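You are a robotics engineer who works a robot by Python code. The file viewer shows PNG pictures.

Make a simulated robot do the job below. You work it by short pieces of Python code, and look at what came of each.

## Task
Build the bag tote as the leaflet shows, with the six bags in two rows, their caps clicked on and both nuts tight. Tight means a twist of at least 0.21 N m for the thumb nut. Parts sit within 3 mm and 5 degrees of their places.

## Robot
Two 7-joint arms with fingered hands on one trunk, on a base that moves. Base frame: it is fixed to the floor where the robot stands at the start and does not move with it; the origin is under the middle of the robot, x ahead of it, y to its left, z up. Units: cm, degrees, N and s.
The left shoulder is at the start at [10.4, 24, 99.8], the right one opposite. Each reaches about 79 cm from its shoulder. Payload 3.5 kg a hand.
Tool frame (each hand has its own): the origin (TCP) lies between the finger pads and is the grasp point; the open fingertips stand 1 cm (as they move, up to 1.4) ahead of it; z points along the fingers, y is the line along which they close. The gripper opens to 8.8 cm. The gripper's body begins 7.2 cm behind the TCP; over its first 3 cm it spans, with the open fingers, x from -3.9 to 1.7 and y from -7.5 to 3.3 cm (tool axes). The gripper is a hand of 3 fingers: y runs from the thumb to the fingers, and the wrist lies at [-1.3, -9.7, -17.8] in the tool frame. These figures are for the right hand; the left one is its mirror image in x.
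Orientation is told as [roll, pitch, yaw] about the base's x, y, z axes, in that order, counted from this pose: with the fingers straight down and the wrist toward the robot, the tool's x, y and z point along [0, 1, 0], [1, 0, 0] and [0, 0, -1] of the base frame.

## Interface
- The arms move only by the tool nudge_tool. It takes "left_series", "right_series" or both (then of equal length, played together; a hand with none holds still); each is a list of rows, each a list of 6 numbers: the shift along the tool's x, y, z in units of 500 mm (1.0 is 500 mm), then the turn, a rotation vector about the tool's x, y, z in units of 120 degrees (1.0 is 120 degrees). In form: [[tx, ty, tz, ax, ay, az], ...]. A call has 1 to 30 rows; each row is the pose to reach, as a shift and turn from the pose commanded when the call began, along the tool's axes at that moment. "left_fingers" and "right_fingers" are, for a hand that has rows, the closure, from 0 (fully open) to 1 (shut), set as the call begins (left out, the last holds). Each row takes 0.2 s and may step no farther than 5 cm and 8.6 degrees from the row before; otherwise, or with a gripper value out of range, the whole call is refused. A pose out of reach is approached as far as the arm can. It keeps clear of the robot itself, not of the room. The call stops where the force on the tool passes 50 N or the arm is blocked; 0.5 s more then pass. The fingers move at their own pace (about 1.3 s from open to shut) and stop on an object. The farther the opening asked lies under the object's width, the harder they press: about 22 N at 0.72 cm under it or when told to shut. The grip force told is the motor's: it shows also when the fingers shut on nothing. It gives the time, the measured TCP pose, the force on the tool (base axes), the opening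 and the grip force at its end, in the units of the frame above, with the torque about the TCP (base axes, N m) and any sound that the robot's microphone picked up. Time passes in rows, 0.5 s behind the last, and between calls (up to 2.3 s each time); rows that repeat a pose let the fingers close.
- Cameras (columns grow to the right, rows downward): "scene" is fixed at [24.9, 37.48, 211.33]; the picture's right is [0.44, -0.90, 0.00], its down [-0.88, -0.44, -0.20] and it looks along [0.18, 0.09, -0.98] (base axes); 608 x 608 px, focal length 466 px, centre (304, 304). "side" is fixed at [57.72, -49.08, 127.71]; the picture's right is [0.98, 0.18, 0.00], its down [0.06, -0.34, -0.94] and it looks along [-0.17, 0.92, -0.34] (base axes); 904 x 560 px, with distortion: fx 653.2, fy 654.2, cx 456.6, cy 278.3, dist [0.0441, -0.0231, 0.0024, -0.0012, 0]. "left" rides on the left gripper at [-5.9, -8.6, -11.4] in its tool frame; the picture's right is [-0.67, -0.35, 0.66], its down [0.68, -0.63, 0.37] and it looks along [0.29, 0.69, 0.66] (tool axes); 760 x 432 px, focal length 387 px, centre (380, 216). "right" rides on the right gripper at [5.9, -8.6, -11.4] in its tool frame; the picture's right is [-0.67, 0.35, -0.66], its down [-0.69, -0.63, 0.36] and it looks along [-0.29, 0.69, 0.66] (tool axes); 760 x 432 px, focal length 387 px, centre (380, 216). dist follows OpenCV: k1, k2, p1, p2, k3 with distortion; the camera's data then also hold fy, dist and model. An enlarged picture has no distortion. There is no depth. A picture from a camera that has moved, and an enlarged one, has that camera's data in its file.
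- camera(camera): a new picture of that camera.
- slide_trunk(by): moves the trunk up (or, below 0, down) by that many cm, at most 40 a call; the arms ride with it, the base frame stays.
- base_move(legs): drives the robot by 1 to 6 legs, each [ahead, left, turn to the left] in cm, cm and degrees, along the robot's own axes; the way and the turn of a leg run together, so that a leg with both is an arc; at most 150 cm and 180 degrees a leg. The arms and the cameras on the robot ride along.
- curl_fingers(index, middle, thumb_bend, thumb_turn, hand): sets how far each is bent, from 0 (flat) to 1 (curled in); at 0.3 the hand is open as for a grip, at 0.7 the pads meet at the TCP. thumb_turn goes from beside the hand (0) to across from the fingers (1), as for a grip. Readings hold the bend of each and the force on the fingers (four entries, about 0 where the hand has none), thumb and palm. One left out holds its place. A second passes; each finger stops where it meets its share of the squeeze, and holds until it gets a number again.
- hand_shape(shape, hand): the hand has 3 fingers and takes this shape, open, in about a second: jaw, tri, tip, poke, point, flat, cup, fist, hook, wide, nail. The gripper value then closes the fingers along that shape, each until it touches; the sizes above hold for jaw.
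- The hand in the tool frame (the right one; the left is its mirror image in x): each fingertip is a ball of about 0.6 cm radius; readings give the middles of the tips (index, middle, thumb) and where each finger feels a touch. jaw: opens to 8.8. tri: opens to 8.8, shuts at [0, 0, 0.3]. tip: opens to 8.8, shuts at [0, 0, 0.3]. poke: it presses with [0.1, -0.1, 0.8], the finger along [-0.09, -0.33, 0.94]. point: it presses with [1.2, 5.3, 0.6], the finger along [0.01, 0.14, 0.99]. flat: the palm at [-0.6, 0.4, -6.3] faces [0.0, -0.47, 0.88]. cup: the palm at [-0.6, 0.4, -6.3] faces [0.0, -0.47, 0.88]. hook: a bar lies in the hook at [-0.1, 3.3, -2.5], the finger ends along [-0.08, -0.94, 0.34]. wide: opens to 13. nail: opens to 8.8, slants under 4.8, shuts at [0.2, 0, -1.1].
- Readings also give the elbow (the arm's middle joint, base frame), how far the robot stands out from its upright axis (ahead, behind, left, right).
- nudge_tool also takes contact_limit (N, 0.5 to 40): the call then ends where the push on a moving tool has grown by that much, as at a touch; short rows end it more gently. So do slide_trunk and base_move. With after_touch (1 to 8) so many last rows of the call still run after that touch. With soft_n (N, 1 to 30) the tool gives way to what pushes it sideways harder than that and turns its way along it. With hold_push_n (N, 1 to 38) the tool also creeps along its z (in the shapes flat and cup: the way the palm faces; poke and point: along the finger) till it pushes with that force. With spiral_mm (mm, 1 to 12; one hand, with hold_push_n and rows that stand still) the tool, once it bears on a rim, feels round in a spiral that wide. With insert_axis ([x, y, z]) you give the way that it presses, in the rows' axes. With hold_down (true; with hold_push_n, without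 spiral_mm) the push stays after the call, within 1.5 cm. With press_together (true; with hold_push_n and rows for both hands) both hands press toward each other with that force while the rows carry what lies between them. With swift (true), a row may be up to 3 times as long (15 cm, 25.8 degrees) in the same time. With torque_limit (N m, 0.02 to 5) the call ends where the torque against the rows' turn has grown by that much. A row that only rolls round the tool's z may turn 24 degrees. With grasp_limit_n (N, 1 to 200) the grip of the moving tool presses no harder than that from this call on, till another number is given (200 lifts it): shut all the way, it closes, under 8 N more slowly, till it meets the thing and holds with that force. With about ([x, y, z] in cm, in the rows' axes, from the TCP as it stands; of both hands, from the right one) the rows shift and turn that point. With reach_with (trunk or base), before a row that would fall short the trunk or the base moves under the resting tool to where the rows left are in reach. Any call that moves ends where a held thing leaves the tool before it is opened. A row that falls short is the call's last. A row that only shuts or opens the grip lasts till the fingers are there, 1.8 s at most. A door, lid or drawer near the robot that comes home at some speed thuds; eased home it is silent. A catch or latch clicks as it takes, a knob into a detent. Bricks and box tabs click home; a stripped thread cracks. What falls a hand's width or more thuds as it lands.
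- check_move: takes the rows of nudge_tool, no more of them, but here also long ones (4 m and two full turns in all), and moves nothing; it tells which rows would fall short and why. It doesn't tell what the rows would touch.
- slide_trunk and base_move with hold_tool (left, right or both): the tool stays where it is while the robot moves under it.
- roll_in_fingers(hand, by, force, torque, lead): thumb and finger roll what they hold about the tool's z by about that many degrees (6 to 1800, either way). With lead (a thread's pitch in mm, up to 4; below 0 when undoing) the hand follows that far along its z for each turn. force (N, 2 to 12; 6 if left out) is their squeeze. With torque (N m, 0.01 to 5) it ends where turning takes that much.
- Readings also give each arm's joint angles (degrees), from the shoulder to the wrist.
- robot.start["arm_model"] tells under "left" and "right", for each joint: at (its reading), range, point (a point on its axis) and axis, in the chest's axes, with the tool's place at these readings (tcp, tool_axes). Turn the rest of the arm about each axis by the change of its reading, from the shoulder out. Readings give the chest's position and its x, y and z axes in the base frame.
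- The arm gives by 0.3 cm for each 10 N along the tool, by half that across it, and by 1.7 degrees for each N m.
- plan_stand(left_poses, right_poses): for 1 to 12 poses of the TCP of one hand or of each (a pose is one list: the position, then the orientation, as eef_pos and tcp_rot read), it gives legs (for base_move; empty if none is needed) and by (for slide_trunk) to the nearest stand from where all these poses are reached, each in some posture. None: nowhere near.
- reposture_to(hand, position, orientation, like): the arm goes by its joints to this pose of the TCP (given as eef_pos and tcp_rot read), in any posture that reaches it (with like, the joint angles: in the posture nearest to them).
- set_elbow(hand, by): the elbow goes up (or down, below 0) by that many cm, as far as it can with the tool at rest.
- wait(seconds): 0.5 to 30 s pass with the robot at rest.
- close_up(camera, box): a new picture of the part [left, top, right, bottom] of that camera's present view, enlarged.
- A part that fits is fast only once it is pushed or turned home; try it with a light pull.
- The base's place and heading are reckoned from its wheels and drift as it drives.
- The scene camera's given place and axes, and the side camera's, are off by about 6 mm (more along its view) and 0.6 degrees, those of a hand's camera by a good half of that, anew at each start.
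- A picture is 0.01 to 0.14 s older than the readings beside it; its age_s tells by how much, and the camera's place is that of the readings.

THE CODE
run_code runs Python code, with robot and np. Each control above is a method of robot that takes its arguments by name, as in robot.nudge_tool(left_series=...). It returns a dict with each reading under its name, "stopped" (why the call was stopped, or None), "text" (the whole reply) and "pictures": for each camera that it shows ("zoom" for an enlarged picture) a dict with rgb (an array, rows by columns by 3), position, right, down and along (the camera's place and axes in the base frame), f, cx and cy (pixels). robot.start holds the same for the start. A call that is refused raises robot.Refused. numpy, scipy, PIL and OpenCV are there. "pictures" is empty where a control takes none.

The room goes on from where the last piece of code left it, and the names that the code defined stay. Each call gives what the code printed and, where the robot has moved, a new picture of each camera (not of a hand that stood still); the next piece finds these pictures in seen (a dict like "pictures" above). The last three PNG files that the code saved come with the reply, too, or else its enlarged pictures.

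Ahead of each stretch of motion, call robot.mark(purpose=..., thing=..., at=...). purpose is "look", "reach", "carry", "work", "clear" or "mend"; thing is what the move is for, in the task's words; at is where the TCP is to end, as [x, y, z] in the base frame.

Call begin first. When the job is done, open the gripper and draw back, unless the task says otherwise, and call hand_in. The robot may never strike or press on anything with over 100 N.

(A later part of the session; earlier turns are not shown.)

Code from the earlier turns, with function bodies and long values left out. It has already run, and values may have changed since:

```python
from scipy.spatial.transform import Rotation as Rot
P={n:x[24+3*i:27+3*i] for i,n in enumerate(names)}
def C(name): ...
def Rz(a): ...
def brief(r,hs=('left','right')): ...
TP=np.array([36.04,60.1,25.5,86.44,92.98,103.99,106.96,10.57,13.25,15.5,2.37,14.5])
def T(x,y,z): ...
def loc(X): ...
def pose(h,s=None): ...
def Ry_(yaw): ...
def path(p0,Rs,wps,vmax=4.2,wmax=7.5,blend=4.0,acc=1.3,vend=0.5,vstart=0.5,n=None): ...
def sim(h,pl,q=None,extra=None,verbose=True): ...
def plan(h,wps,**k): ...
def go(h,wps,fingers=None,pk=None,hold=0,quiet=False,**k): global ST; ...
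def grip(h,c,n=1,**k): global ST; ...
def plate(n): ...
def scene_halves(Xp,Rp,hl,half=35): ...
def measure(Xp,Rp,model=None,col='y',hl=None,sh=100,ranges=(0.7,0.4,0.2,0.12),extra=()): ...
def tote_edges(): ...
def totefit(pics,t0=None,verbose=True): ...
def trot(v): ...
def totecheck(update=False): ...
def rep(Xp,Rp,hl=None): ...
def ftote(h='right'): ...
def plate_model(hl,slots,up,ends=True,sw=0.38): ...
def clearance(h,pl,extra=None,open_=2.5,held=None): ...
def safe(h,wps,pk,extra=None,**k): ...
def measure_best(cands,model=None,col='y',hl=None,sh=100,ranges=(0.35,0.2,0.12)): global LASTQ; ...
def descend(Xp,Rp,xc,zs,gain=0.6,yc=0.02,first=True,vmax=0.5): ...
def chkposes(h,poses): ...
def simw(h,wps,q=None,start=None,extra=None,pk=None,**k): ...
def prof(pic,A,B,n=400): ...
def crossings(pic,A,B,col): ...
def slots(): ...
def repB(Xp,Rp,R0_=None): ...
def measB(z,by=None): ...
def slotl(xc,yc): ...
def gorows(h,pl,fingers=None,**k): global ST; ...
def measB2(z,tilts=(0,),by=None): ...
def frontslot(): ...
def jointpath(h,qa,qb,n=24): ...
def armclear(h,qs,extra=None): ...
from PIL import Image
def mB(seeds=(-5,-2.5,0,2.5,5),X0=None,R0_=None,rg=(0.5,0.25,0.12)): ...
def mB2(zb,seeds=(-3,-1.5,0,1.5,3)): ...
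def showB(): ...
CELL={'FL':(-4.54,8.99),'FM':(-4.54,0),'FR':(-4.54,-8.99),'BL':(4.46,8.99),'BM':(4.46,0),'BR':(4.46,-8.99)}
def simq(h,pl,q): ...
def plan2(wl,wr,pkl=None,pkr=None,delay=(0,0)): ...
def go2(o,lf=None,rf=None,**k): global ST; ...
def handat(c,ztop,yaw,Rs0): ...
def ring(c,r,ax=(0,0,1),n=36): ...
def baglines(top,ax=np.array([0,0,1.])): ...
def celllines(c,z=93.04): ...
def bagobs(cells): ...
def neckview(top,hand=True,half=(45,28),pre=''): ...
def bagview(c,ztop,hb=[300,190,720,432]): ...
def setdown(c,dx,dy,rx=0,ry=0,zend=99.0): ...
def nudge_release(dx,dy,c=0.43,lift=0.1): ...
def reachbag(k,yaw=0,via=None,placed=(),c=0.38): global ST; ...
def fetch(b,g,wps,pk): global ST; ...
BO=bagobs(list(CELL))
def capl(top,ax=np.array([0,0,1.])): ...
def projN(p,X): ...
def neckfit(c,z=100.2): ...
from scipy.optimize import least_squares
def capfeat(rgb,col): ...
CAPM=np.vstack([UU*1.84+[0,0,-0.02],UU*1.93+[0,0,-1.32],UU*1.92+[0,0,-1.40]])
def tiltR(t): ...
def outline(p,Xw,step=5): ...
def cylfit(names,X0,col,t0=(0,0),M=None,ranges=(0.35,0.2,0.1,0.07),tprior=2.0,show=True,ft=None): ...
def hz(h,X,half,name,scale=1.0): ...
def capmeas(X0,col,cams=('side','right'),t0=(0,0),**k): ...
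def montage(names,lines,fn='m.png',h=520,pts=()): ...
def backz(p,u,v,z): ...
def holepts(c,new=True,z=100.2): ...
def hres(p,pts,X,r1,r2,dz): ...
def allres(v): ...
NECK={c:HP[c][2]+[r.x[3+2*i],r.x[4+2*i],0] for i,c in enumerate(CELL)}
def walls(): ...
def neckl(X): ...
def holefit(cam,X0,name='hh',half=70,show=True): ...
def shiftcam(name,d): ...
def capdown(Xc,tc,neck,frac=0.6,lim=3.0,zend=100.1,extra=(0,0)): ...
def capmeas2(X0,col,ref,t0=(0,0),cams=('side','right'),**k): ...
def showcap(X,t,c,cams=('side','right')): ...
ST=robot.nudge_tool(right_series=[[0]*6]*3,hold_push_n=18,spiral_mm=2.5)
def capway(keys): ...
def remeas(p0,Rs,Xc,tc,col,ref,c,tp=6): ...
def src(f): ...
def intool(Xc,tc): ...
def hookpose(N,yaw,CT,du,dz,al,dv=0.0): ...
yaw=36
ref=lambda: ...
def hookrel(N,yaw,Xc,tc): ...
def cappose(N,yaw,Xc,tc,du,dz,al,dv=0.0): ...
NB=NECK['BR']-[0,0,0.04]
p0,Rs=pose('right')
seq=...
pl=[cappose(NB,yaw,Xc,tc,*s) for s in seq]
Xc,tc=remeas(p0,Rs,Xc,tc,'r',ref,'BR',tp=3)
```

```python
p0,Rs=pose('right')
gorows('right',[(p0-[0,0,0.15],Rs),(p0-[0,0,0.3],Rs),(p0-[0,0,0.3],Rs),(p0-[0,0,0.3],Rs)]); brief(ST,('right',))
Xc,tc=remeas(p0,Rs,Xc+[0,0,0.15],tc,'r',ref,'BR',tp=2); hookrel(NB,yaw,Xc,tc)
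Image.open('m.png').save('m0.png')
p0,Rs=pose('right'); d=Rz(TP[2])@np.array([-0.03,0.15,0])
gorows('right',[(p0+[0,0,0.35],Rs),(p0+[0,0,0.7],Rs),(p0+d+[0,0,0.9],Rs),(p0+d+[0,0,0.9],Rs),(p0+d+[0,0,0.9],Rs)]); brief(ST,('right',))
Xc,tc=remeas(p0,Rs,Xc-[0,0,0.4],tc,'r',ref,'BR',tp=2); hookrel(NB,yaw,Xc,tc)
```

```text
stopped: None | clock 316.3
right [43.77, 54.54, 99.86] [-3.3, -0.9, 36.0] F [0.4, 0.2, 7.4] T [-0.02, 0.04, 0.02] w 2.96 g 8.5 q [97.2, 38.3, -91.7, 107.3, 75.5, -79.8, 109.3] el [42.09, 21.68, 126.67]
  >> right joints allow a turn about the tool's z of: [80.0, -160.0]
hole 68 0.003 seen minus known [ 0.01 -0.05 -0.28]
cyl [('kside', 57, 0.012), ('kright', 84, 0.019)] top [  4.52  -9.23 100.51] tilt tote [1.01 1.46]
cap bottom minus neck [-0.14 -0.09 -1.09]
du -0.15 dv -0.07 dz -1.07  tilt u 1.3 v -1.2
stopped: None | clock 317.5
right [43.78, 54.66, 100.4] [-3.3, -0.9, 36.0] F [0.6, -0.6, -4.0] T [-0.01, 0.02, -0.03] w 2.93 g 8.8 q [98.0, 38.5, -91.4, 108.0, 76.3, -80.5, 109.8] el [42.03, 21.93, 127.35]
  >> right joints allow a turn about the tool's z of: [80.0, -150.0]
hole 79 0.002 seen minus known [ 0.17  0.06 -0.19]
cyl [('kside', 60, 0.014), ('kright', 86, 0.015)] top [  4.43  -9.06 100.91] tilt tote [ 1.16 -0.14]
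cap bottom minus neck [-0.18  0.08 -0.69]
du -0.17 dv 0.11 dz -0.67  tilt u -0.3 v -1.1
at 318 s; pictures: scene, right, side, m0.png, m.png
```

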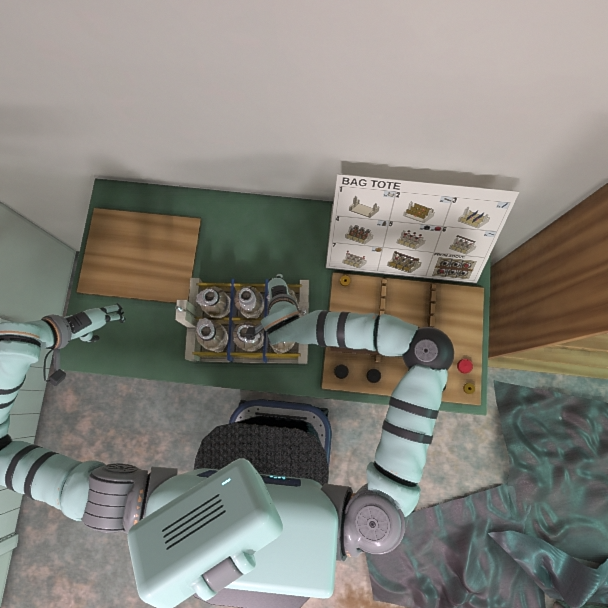

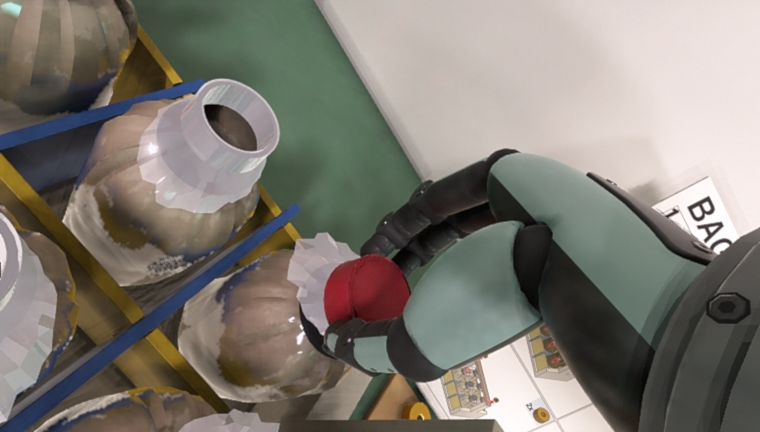

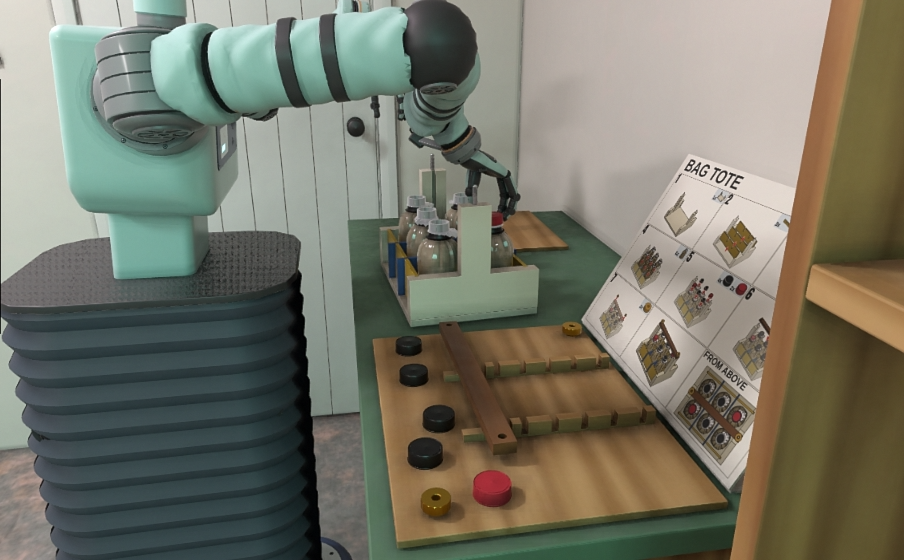

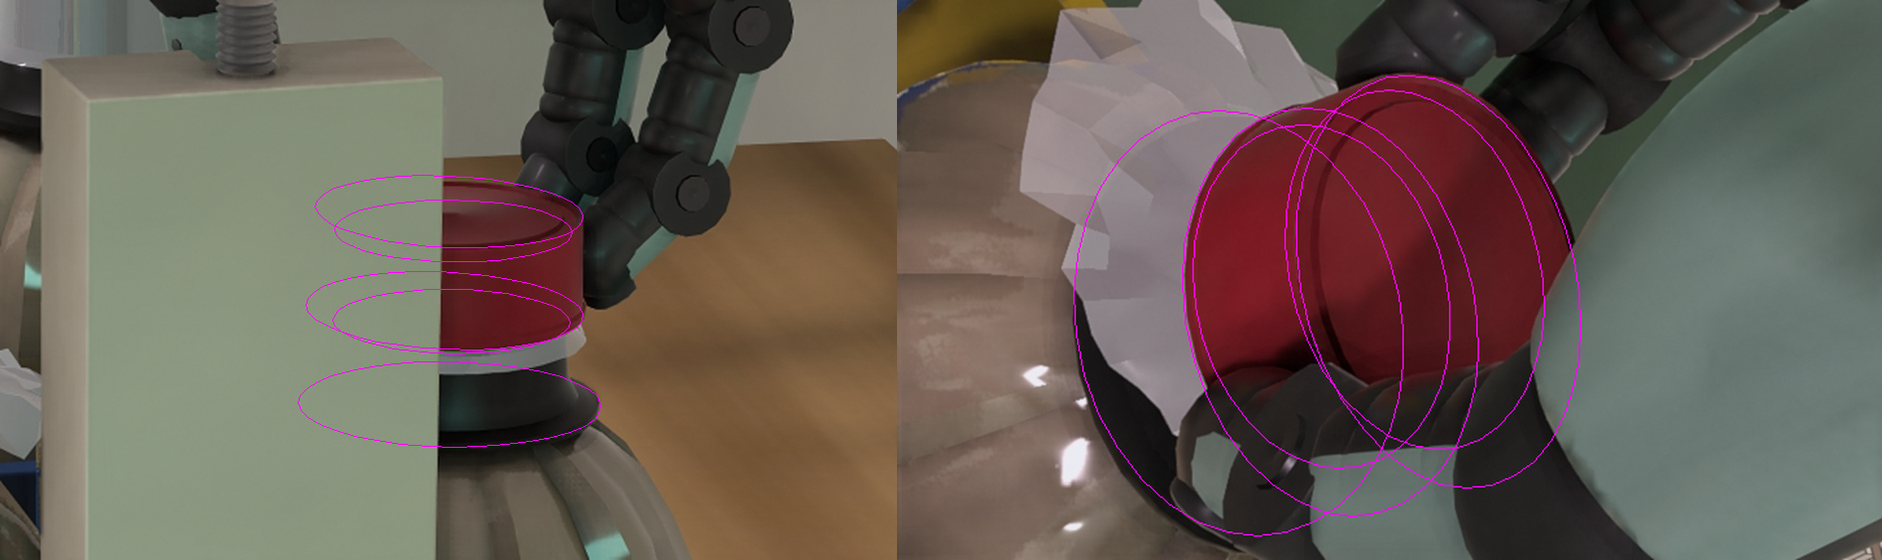

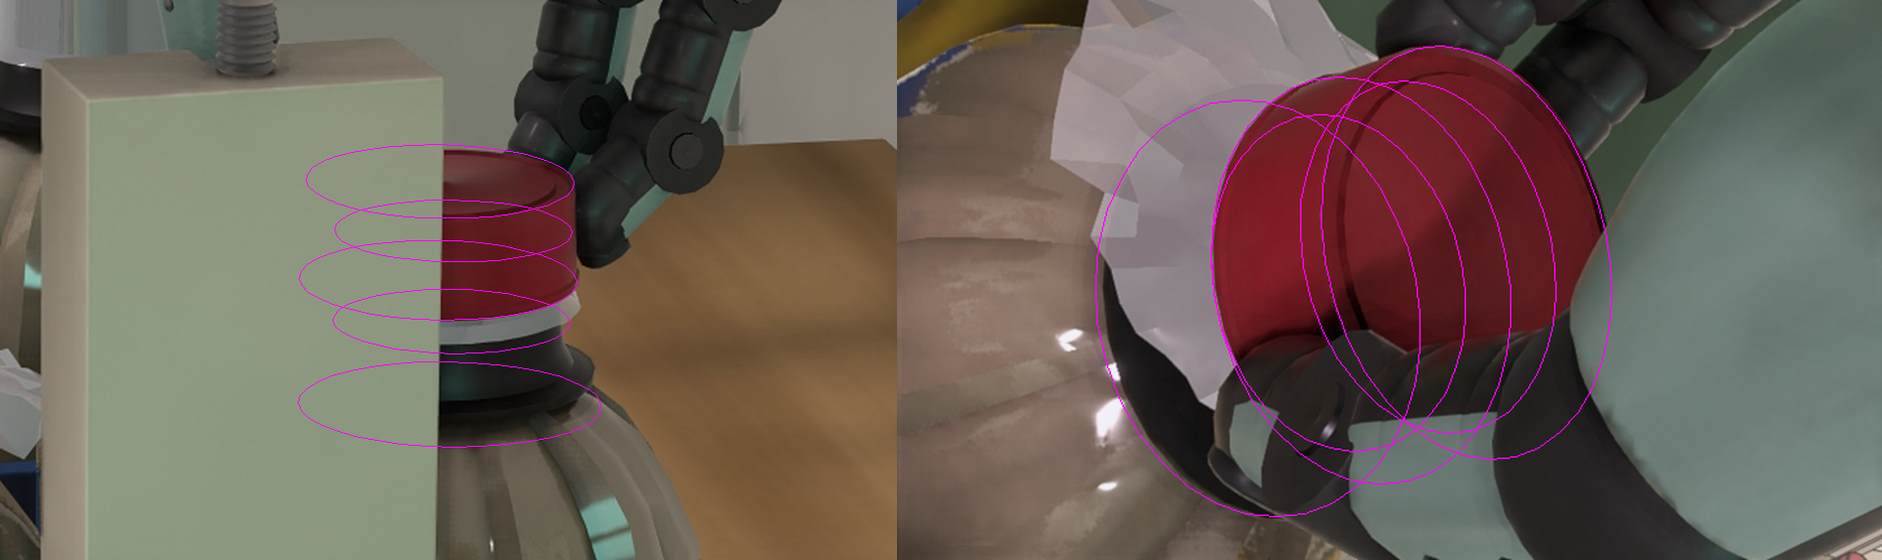

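```python
p0,Rs=pose('right'); d=Rz(TP[2])@np.array([0.02,0.03,0])
gorows('right',[(p0+d-[0,0,0.3],Rs),(p0+d-[0,0,0.52],Rs)]); brief(ST,('right',))
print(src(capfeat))
for k in ('capk1','capk2','capk3','capk4'):
    X0=P[k].copy(); print(k,loc(X0),X0)
    try:
        hz('side',X0-[0,0,.7],38,'kside'); hz('scene',X0-[0,0,.7],20,'kscene')
        X,t=cylfit(['kside','kscene'],X0,'k',tprior=0.3)
        if k=='capk1': montage(['kside','kscene'],capl(X,tiltR(t)@[0,0,1]),'m.png',h=500)
    except Exception as e: print('ERR',e)
```

```text
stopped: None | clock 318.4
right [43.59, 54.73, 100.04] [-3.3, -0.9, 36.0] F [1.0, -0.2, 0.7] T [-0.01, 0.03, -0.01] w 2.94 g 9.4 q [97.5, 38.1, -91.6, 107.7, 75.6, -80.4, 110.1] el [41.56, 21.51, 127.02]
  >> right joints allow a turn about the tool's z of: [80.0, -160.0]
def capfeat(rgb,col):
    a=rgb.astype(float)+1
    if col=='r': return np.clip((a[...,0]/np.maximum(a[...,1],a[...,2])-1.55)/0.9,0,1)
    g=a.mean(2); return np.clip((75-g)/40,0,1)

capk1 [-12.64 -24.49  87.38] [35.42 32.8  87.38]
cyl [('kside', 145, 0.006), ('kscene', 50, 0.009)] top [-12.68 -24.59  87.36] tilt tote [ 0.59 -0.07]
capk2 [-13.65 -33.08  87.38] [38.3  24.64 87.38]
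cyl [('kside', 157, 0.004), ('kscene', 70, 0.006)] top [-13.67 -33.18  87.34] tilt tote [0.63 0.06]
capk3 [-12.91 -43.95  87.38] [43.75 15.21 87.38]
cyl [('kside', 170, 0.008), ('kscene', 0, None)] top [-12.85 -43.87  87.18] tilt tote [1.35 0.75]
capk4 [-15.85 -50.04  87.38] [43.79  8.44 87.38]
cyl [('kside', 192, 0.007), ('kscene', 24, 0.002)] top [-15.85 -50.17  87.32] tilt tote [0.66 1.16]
at 318 s; pictures: scene, right, side, m.png
```

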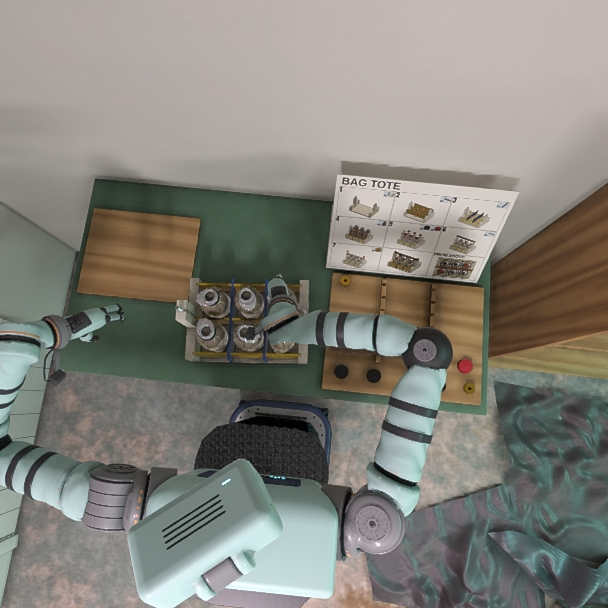

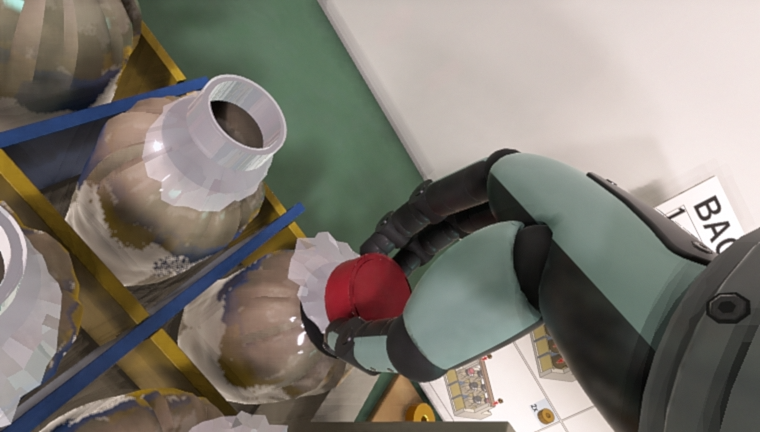

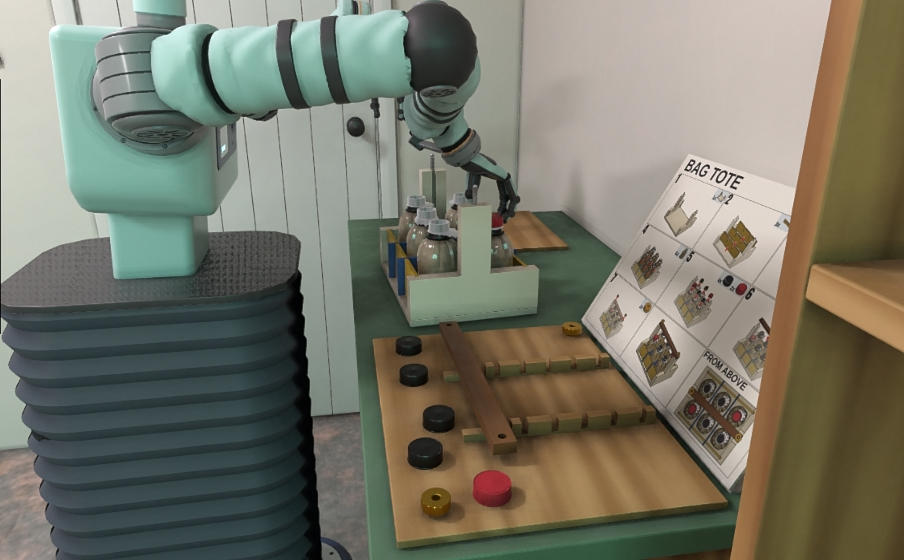

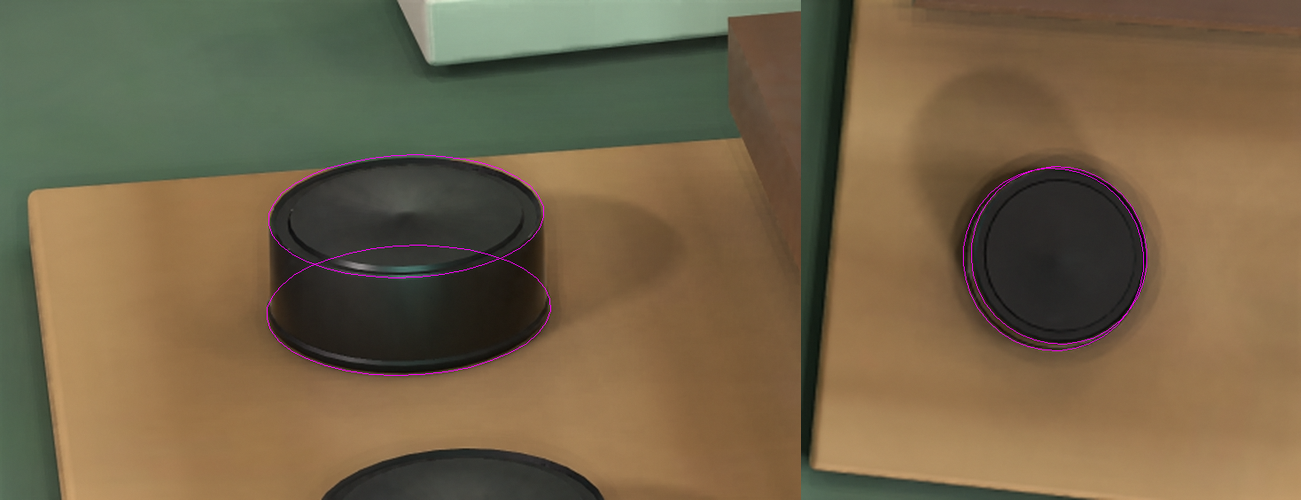

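```python
P['capk1']=T(-12.68,-24.59,87.33); P['capk2']=T(-13.67,-33.18,87.33); P['capk4']=T(-15.85,-50.17,87.33)
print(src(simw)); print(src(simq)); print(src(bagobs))
def pickpose(k,yaw):
    Rn=Ry_(yaw); return (np.r_[P[k][:2],87.04]-Rn@np.array([-0.2,0.05,0]),Rn)
CT0=(np.array([-0.25,0.08,1.1]),np.array([0,0,-1.0]))
p0,Rs=pose('right')
for ypick,yplace in ((80,60),(85,85),(90,90),(75,45)):
    pp=pickpose('capk1',ypick)
    wps=[(p0+[0,0,3.2],Rs),(T(-4.5,-8.8,104.5),Ry_(55)),(T(-10.5,-17,101),Ry_(ypick)),(pp[0]+[0,0,6],pp[1]),pp]
    pk=dict(blend=[2,4,4,3],vmax=3.8,vend=0.35,vstart=0.4,acc=1.0)
    print('---',ypick,yplace); pl,rows=plan('right',wps,**pk); q=sim('right',pl,extra=BO); clearance('right',pl,BO,open_=5.1)
    hp=hookpose(NECK['FR'],yplace,CT0,0.3,0.75,10)
    w2=[(pp[0]+[0,0,5],pp[1]),(T(-9.5,-17,101.5),Ry_((ypick+yplace)/2)),(hp[0]+[0,0,2.4],hp[1]),hp]
    pl=path(*pp,w2,blend=[3,4,1.5],vmax=3.6,vend=0.3,vstart=0.4,acc=0.9)+[hookpose(NECK['FR'],yplace,CT0,0,-1.3,0)]
    sim('right',pl,q=q,extra=BO); clearance('right',pl,BO,held={'cap':([-.2,0,0.2],[-.2,0,0.4],2.0)})
```

```text
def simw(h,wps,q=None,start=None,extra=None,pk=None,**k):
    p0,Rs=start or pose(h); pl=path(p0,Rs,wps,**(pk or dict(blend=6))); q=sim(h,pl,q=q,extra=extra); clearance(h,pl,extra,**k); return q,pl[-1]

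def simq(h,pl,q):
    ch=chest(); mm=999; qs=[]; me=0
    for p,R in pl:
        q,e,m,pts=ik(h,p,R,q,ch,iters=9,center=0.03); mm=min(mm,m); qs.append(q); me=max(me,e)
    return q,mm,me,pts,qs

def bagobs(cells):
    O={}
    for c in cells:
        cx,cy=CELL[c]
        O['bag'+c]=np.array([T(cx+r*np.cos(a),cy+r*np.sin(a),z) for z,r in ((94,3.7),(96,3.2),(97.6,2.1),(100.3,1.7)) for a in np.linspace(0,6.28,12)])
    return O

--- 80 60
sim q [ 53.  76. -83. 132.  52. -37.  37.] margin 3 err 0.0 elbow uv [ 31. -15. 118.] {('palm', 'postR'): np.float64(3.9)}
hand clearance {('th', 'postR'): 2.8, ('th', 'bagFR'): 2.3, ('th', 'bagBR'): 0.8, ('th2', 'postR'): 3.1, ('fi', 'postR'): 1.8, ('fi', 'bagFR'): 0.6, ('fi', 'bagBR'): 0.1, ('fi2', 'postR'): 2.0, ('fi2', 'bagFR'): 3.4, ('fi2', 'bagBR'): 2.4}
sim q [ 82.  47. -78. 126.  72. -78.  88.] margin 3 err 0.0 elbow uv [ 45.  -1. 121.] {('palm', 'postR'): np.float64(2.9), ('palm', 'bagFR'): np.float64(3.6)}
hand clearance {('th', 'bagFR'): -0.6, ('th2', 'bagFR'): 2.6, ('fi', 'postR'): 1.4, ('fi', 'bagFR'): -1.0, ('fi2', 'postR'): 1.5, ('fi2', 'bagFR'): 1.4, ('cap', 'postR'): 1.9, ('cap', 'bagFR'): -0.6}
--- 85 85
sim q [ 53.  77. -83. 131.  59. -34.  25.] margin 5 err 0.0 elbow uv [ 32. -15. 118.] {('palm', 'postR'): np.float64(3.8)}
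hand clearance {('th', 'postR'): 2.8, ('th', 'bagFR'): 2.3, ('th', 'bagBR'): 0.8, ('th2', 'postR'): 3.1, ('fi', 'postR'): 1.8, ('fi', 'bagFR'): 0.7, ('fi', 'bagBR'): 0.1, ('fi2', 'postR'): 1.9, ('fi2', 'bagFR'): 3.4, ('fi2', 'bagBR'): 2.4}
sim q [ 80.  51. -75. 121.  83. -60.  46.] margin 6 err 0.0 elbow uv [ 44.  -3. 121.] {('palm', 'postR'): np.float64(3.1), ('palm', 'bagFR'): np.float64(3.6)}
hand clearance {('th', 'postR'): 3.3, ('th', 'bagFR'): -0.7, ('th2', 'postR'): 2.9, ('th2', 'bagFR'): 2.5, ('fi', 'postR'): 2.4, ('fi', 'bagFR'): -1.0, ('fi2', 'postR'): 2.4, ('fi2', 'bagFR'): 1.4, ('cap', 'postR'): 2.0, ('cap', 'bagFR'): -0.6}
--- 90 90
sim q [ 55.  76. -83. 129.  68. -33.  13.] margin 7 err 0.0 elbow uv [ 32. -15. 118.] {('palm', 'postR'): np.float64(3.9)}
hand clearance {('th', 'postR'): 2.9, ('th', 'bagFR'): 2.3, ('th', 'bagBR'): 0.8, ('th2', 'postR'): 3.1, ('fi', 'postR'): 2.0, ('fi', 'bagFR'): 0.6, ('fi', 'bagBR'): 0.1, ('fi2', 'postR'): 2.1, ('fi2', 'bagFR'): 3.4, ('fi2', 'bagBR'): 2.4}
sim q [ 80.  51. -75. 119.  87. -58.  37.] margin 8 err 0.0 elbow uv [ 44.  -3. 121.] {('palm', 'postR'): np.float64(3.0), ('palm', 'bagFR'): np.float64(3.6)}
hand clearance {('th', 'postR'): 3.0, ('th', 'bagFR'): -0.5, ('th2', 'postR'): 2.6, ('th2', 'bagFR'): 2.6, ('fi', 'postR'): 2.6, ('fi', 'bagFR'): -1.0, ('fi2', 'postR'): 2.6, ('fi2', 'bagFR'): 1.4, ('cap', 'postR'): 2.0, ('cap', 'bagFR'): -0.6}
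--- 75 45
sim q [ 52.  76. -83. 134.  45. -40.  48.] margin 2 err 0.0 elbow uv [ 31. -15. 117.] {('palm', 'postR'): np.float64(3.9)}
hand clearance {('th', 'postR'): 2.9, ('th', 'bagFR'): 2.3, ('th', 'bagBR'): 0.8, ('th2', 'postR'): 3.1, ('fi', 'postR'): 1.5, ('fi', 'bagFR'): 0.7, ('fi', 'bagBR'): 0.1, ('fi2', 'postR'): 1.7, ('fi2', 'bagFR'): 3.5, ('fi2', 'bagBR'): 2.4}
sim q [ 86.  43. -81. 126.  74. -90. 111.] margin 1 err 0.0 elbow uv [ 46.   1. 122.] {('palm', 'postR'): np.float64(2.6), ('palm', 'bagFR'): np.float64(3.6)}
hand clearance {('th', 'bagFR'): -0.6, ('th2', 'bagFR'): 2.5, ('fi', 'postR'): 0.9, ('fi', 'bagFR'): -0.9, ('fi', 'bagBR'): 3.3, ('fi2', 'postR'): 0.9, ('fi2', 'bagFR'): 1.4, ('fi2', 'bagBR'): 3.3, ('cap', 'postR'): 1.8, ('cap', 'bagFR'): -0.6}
at 318 s; pictures: none, as the robot has not moved
```

```python
p0,Rs=pose('right'); ypick=92
pp=pickpose('capk1',ypick)
wps=[(p0+[0,0,3.6],Rs),(T(-4.5,-8.6,105),Ry_(65)),(T(-9.8,-17,102),Ry_(ypick)),(pp[0]+[0,0,6],pp[1]),pp]
pk=dict(blend=[2,4,4,3],vmax=3.8,vend=0.35,vstart=0.4,acc=1.0)
safe('right',wps,pk,extra=BO,open_=5.1)
pl,rows=plan('right',wps,**pk); print(robot.check_move(right_series=rows)['text'][:300])
robot.mark(purpose='clear',thing='red cap',at=[float(v) for v in p0+[0,0,3.6]])
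grip('right',0.42)
robot.mark(purpose='reach',thing='black cap',at=[float(v) for v in pp[0]])
go('right',wps,pk=pk); print(pose('right')[0]-pp[0])
hz('side',P['capk1']-[0,0,.7],45,'kside'); hz('right',P['capk1']-[0,0,.7],110,'kright')
X,t=cylfit(['kright'],P['capk1'],'k',tprior=0.3); p0,Rs=pose('right'); print('in tool',Rs.T@(P['capk1']-p0),Rs.T@(X-p0))
montage(['kside','kright'],capl(P['capk1'],np.array([0,0,1.])),'m.png',h=500)
def capat(c,col):
    X0=T(*CELL[c],100.45); hz('scene',X0-[0,0,.7],16,'c'+c)
    M=CAPM; pics=C('c'+c)
    X,t=cylfit(['c'+c],X0,col,tprior=0.05,show=False); X=backz(pics,*[np.array([v]) for v in projN(pics,X)],100.45)[0]
    print(c,'cap off',(loc(X)[:2]-CELL[c]).round(2)); return X
CAP={}; CAP['BR']=capat('BR','r')
montage(['cBR'],capl(CAP['BR'],np.array([0,0,1.])),'m0.png',h=400)
```

```text
18 rows
sim q [ 53.  76. -81. 129.  72. -34.   7.] margin 8 err 0.0 elbow uv [ 32. -15. 118.] {('palm', 'postR'): np.float64(3.9)}
hand clearance {('th', 'postR'): 2.6, ('th', 'bagFR'): 2.8, ('th', 'bagBR'): 0.8, ('th2', 'postR'): 3.1, ('fi', 'postR'): 2.1, ('fi', 'bagFR'): 1.3, ('fi', 'bagBR'): 0.1, ('fi2', 'postR'): 2.7, ('fi2', 'bagBR'): 2.4}
every row is in reach
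right fingertips at the last pose, as now bent (base frame): [[34.8, 34.6, 86.6], [36.3, 34.8, 86.6], [35.5, 30.6, 86.7]]
stopped: None | clock 319.7
right [43.57, 54.71, 100.01] [-3.4, -0.9, 36.0] F [0.4, 0.2, 0.2] T [0.02, -0.05, -0.04] w 4.95 g 0.0 q [97.5, 38.0, -91.6, 107.7, 75.6, -80.4, 110.1] el [41.89, 21.91, 126.86]
  >> right joints allow a turn about the tool's z of: [80.0, -160.0]
tips [[0.55, 3.06, 0.3], [-0.94, 3.24, 0.31], [-0.01, -3.18, 0.33]] ff [0.0, 0.0, 0.0, 0.0, 0.0, 0.0]
stopped: None | clock 324.4
right [35.24, 32.65, 86.91] [-0.1, -0.2, 92.1] F [0.1, -0.2, 0.6] T [0.0, -0.02, 0.05] w 4.99 g 0.0 q [59.5, 75.9, -90.5, 127.7, 67.4, -28.1, 10.3] el [35.81, -1.98, 119.53]
  >> right joints allow a turn about the tool's z of: [140.0, 0.0]
[ 0.    0.01 -0.13]
cyl [('kright', 38, 0.011)] top [-12.95 -24.95  87.79] tilt tote [-0.02  0.04]
in tool [-0.2   0.04 -0.42] [-0.1  -0.4  -0.88]
BR cap off [0.22 0.11]
at 324 s; pictures: scene, right, side, m.png, m0.png
```

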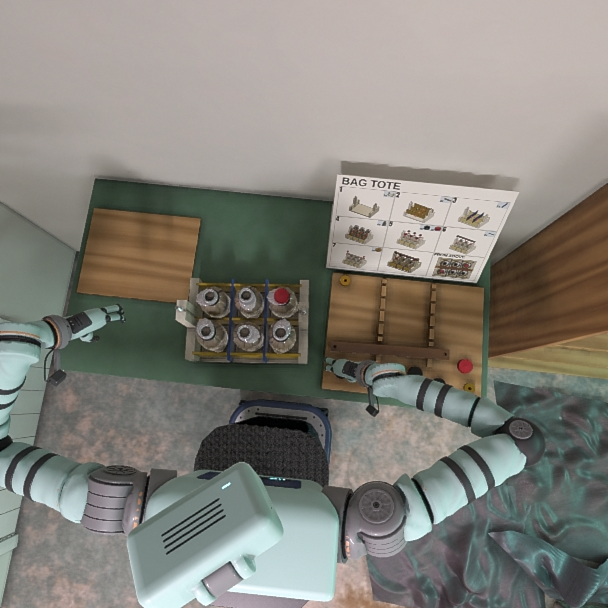

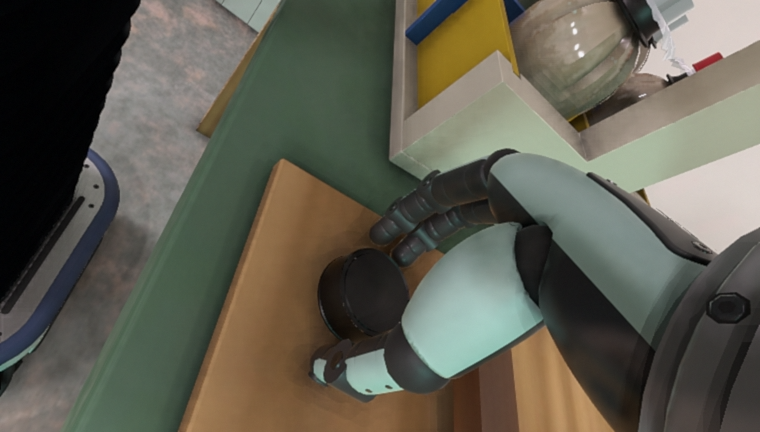

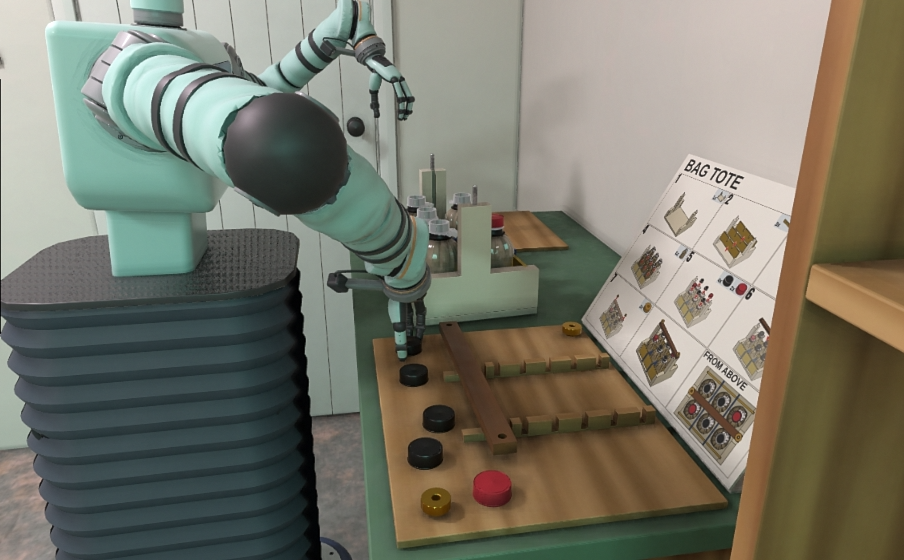

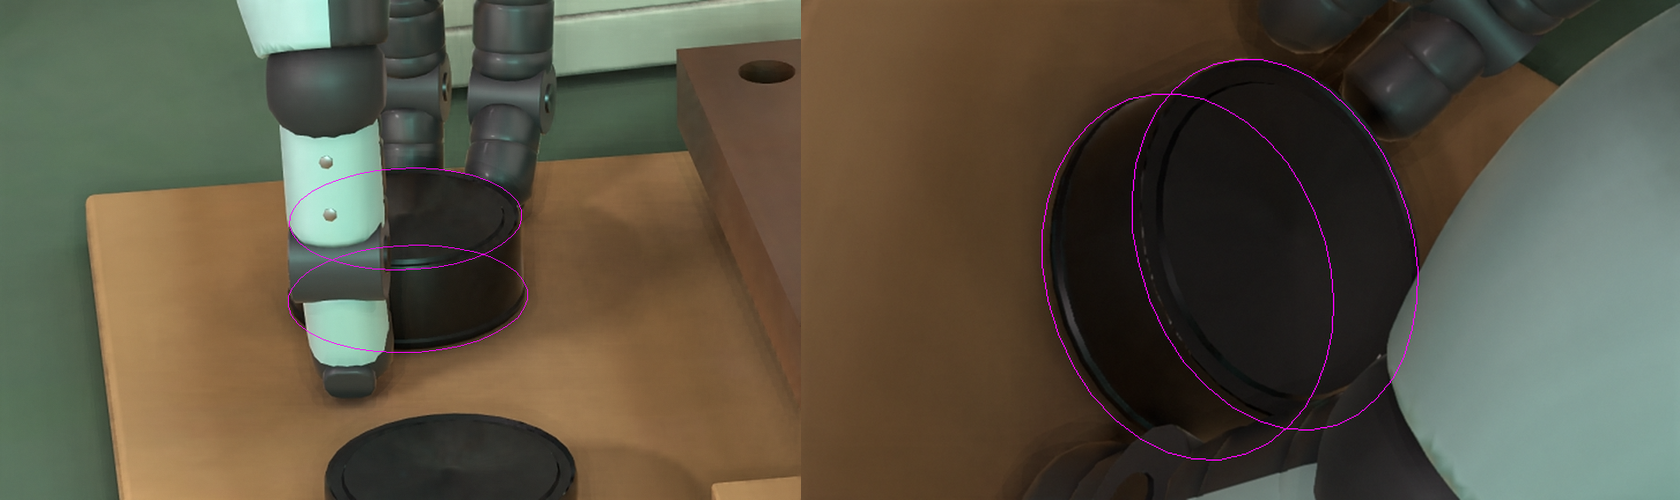

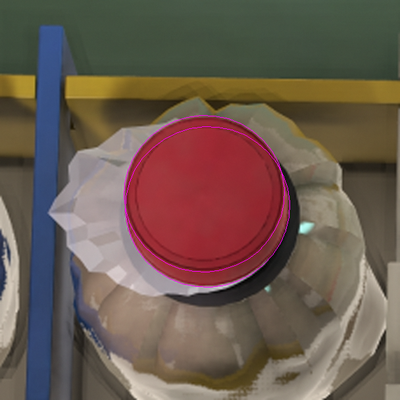

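```python
def takecap(k):
    grip('right',0.62,grasp_limit_n=9); grip('right',1.0,grasp_limit_n=9)
    p0,Rs=pose('right'); f=np.array(ST['right_fingertips'])
    r=least_squares(lambda v:np.linalg.norm(f[:,:2]-v[:2],axis=1)-v[2],[-.2,0,2.2]); print('tips centre',r.x.round(2))
    return p0,Rs
pP,RP=takecap('capk1')
hz('right',P['capk1']-[0,0,.7],110,'kright'); hz('side',P['capk1']-[0,0,.7],45,'kside')
montage(['kside','kright'],capl(P['capk1'],np.array([0,0,1.])),'m0.png',h=500)
CT=(np.array([-0.22,0.08,pP[2]-85.91]),RP.T@[0,0,1.0]); print(CT)
yaw=92; cell='FR'; NB=NECK[cell]-[0,0,0.04]
hp=hookpose(NB,yaw,CT,0.3,0.75,10)
wps=[(pP+[0,0,5],RP),(T(-9.5,-17,101.8),Ry_(yaw)),(hp[0]+[0,0,2.4],hp[1]),hp]; pk=dict(blend=[3,4,1.5],vmax=3.6,vend=0.3,vstart=0.4,acc=0.9)
safe('right',wps,pk,extra=BO,held={'cap':([-.2,0,0.2],[-.2,0,0.4],2.0)})
pl,rows=plan('right',wps,**pk); print(robot.check_move(right_series=rows)['text'][:100])
```

```text
stopped: None | clock 325.3
right [35.25, 32.65, 86.91] [-0.1, -0.2, 92.1] F [0.7, -1.4, 0.9] T [-0.06, 0.01, 0.02] w 3.76 g 8.8 q [59.5, 75.9, -90.5, 127.7, 67.4, -28.2, 10.3] el [35.81, -1.98, 119.53]
  >> right joints allow a turn about the tool's z of: [140.0, 0.0]
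tips [[0.48, 2.27, 0.33], [-0.85, 2.51, 0.22], [-0.02, -2.65, 0.26]] ff [0.0, 0.3, 0.0, 0.2, 1.0, 0.1]
stopped: None | clock 325.9
right [35.26, 32.66, 86.91] [-0.1, -0.2, 92.1] F [-0.2, -0.1, -0.5] T [0.01, 0.01, 0.0] w 3.26 g 5.8 q [59.5, 75.9, -90.5, 127.7, 67.4, -28.2, 10.3] el [35.81, -1.98, 119.53]
  >> right joints allow a turn about the tool's z of: [140.0, 0.0]
tips [[0.52, 2.1, 0.31], [-0.92, 2.16, 0.28], [-0.05, -2.22, 0.2]] ff [3.9, 1.3, 0.0, 0.1, 5.5, 0.0]
tips centre [-0.29  0.01  2.24]
(array([-0.22,  0.08,  1.  ]), array([-0.,  0., -1.]))
13 rows
sim q [ 91.  47. -81. 113. 101. -64.  34.] margin 9 err 0.0 elbow uv [ 45.   0. 126.] {('palm', 'postR'): np.float64(4.0)}
hand clearance {('th', 'postR'): 3.1, ('th', 'bagFR'): 0.8, ('th2', 'postR'): 3.4, ('fi', 'postR'): 2.7, ('fi', 'bagFR'): -0.3, ('fi2', 'postR'): 2.8, ('fi2', 'bagFR'): 3.0, ('cap', 'postR'): 2.0, ('cap', 'bagFR'): -0.3}
every row is in reach
right fingertips at the last pose, as now bent (base frame): [[35.4, 53.0, 101
at 326 s; pictures: scene, right, side, m0.png
```

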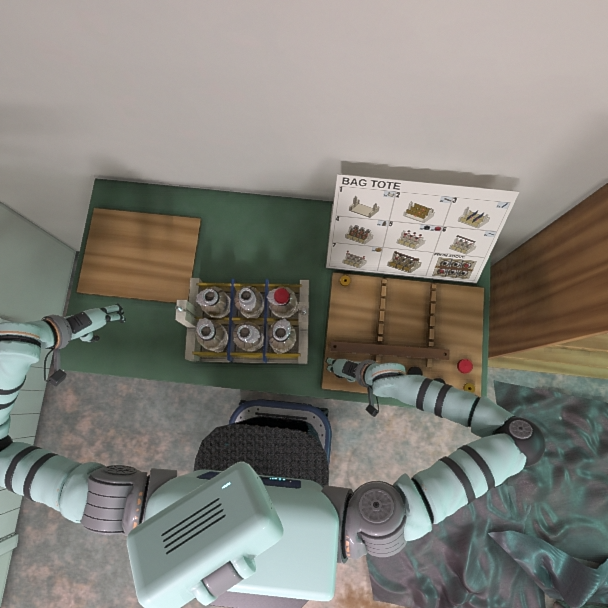

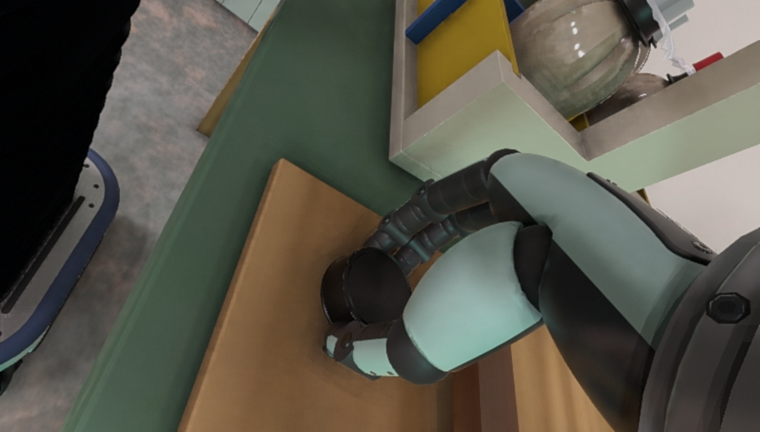

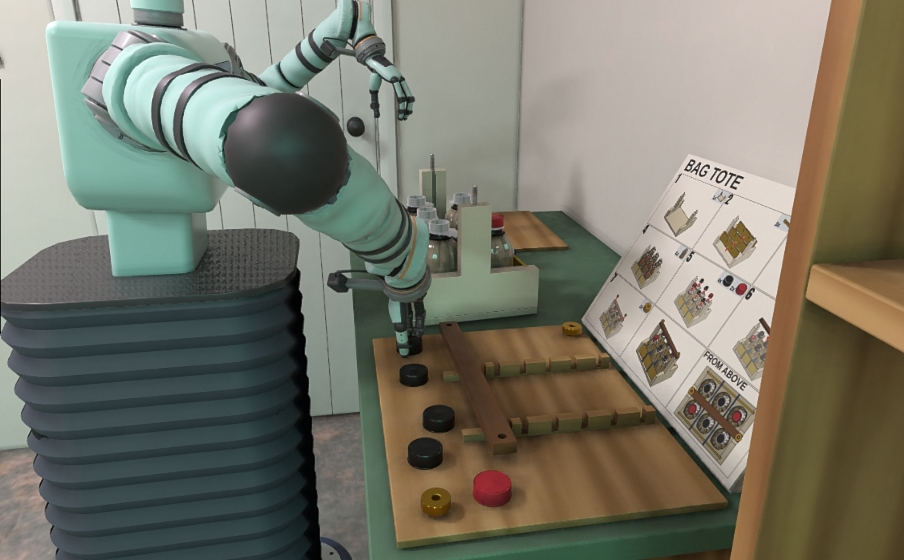

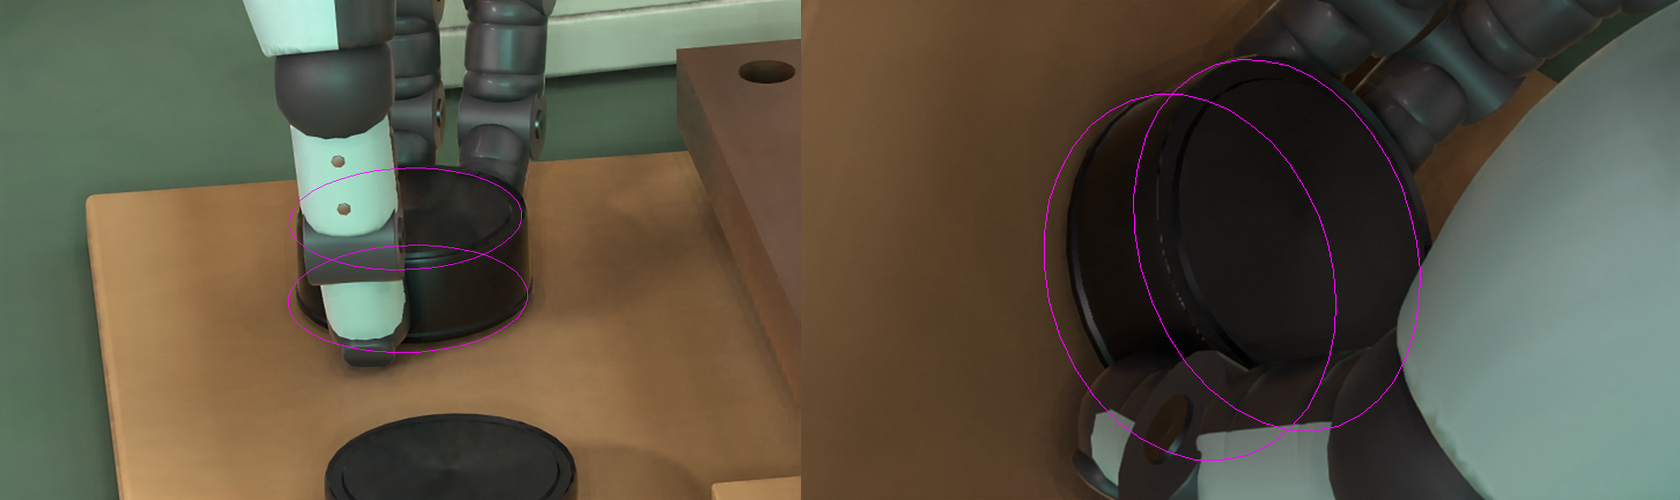

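```python
CT=(np.array([-0.32,0.1,0.95]),CT[1]); hp=hookpose(NB,yaw,CT,0.3,0.75,10)
wps=[(pP+[0,0,5],RP),(T(-9.5,-17,101.8),Ry_(yaw)),(hp[0]+[0,0,2.4],hp[1]),hp]
robot.mark(purpose='carry',thing='black cap',at=[float(v) for v in hp[0]])
go('right',wps,pk=pk)
p0,Rs=pose('right'); print(p0-hp[0])
ax=Rs@CT[1]; X0=p0+Rs@CT[0]+1.42*ax
ref=lambda:holefit('right',NECK['FM'])
Xc,tc=capmeas2(X0,'k',ref,t0=np.degrees([-ax[1],ax[0]]),tprior=1.5); showcap(Xc,tc,cell); hookrel(NB,yaw,Xc,tc)
print('pred',loc(X0),intool(Xc,tc))
```

```text
stopped: None | clock 329.5
right [35.95, 50.74, 102.07] [0.0, 9.9, 92.1] F [-0.9, 0.0, 0.4] T [-0.01, -0.01, -0.02] w 3.16 g 7.1 q [96.4, 48.1, -87.5, 113.7, 102.3, -57.5, 32.8] el [41.92, 16.5, 128.19]
  >> right joints allow a turn about the tool's z of: [120.0, -90.0]
[ 0.31 -0.1   0.21]
hole 77 0.005 seen minus known [ 0.13  0.22 -0.3 ]
cyl [('kside', 50, 0.004), ('kright', 46, 0.035)] top [ -3.99  -8.38 102.46] tilt tote [-8.63  4.44]
cap bottom minus neck [0.27 0.26 0.88]
du 0.34 dv -0.14 dz 0.90  tilt u 9.6 v -0.5
pred [ -3.91  -8.57 102.51] (array([-0.15,  0.27,  0.98]), array([-0.01, -0.  , -1.  ]))
at 330 s; pictures: scene, right, side, m.png
```

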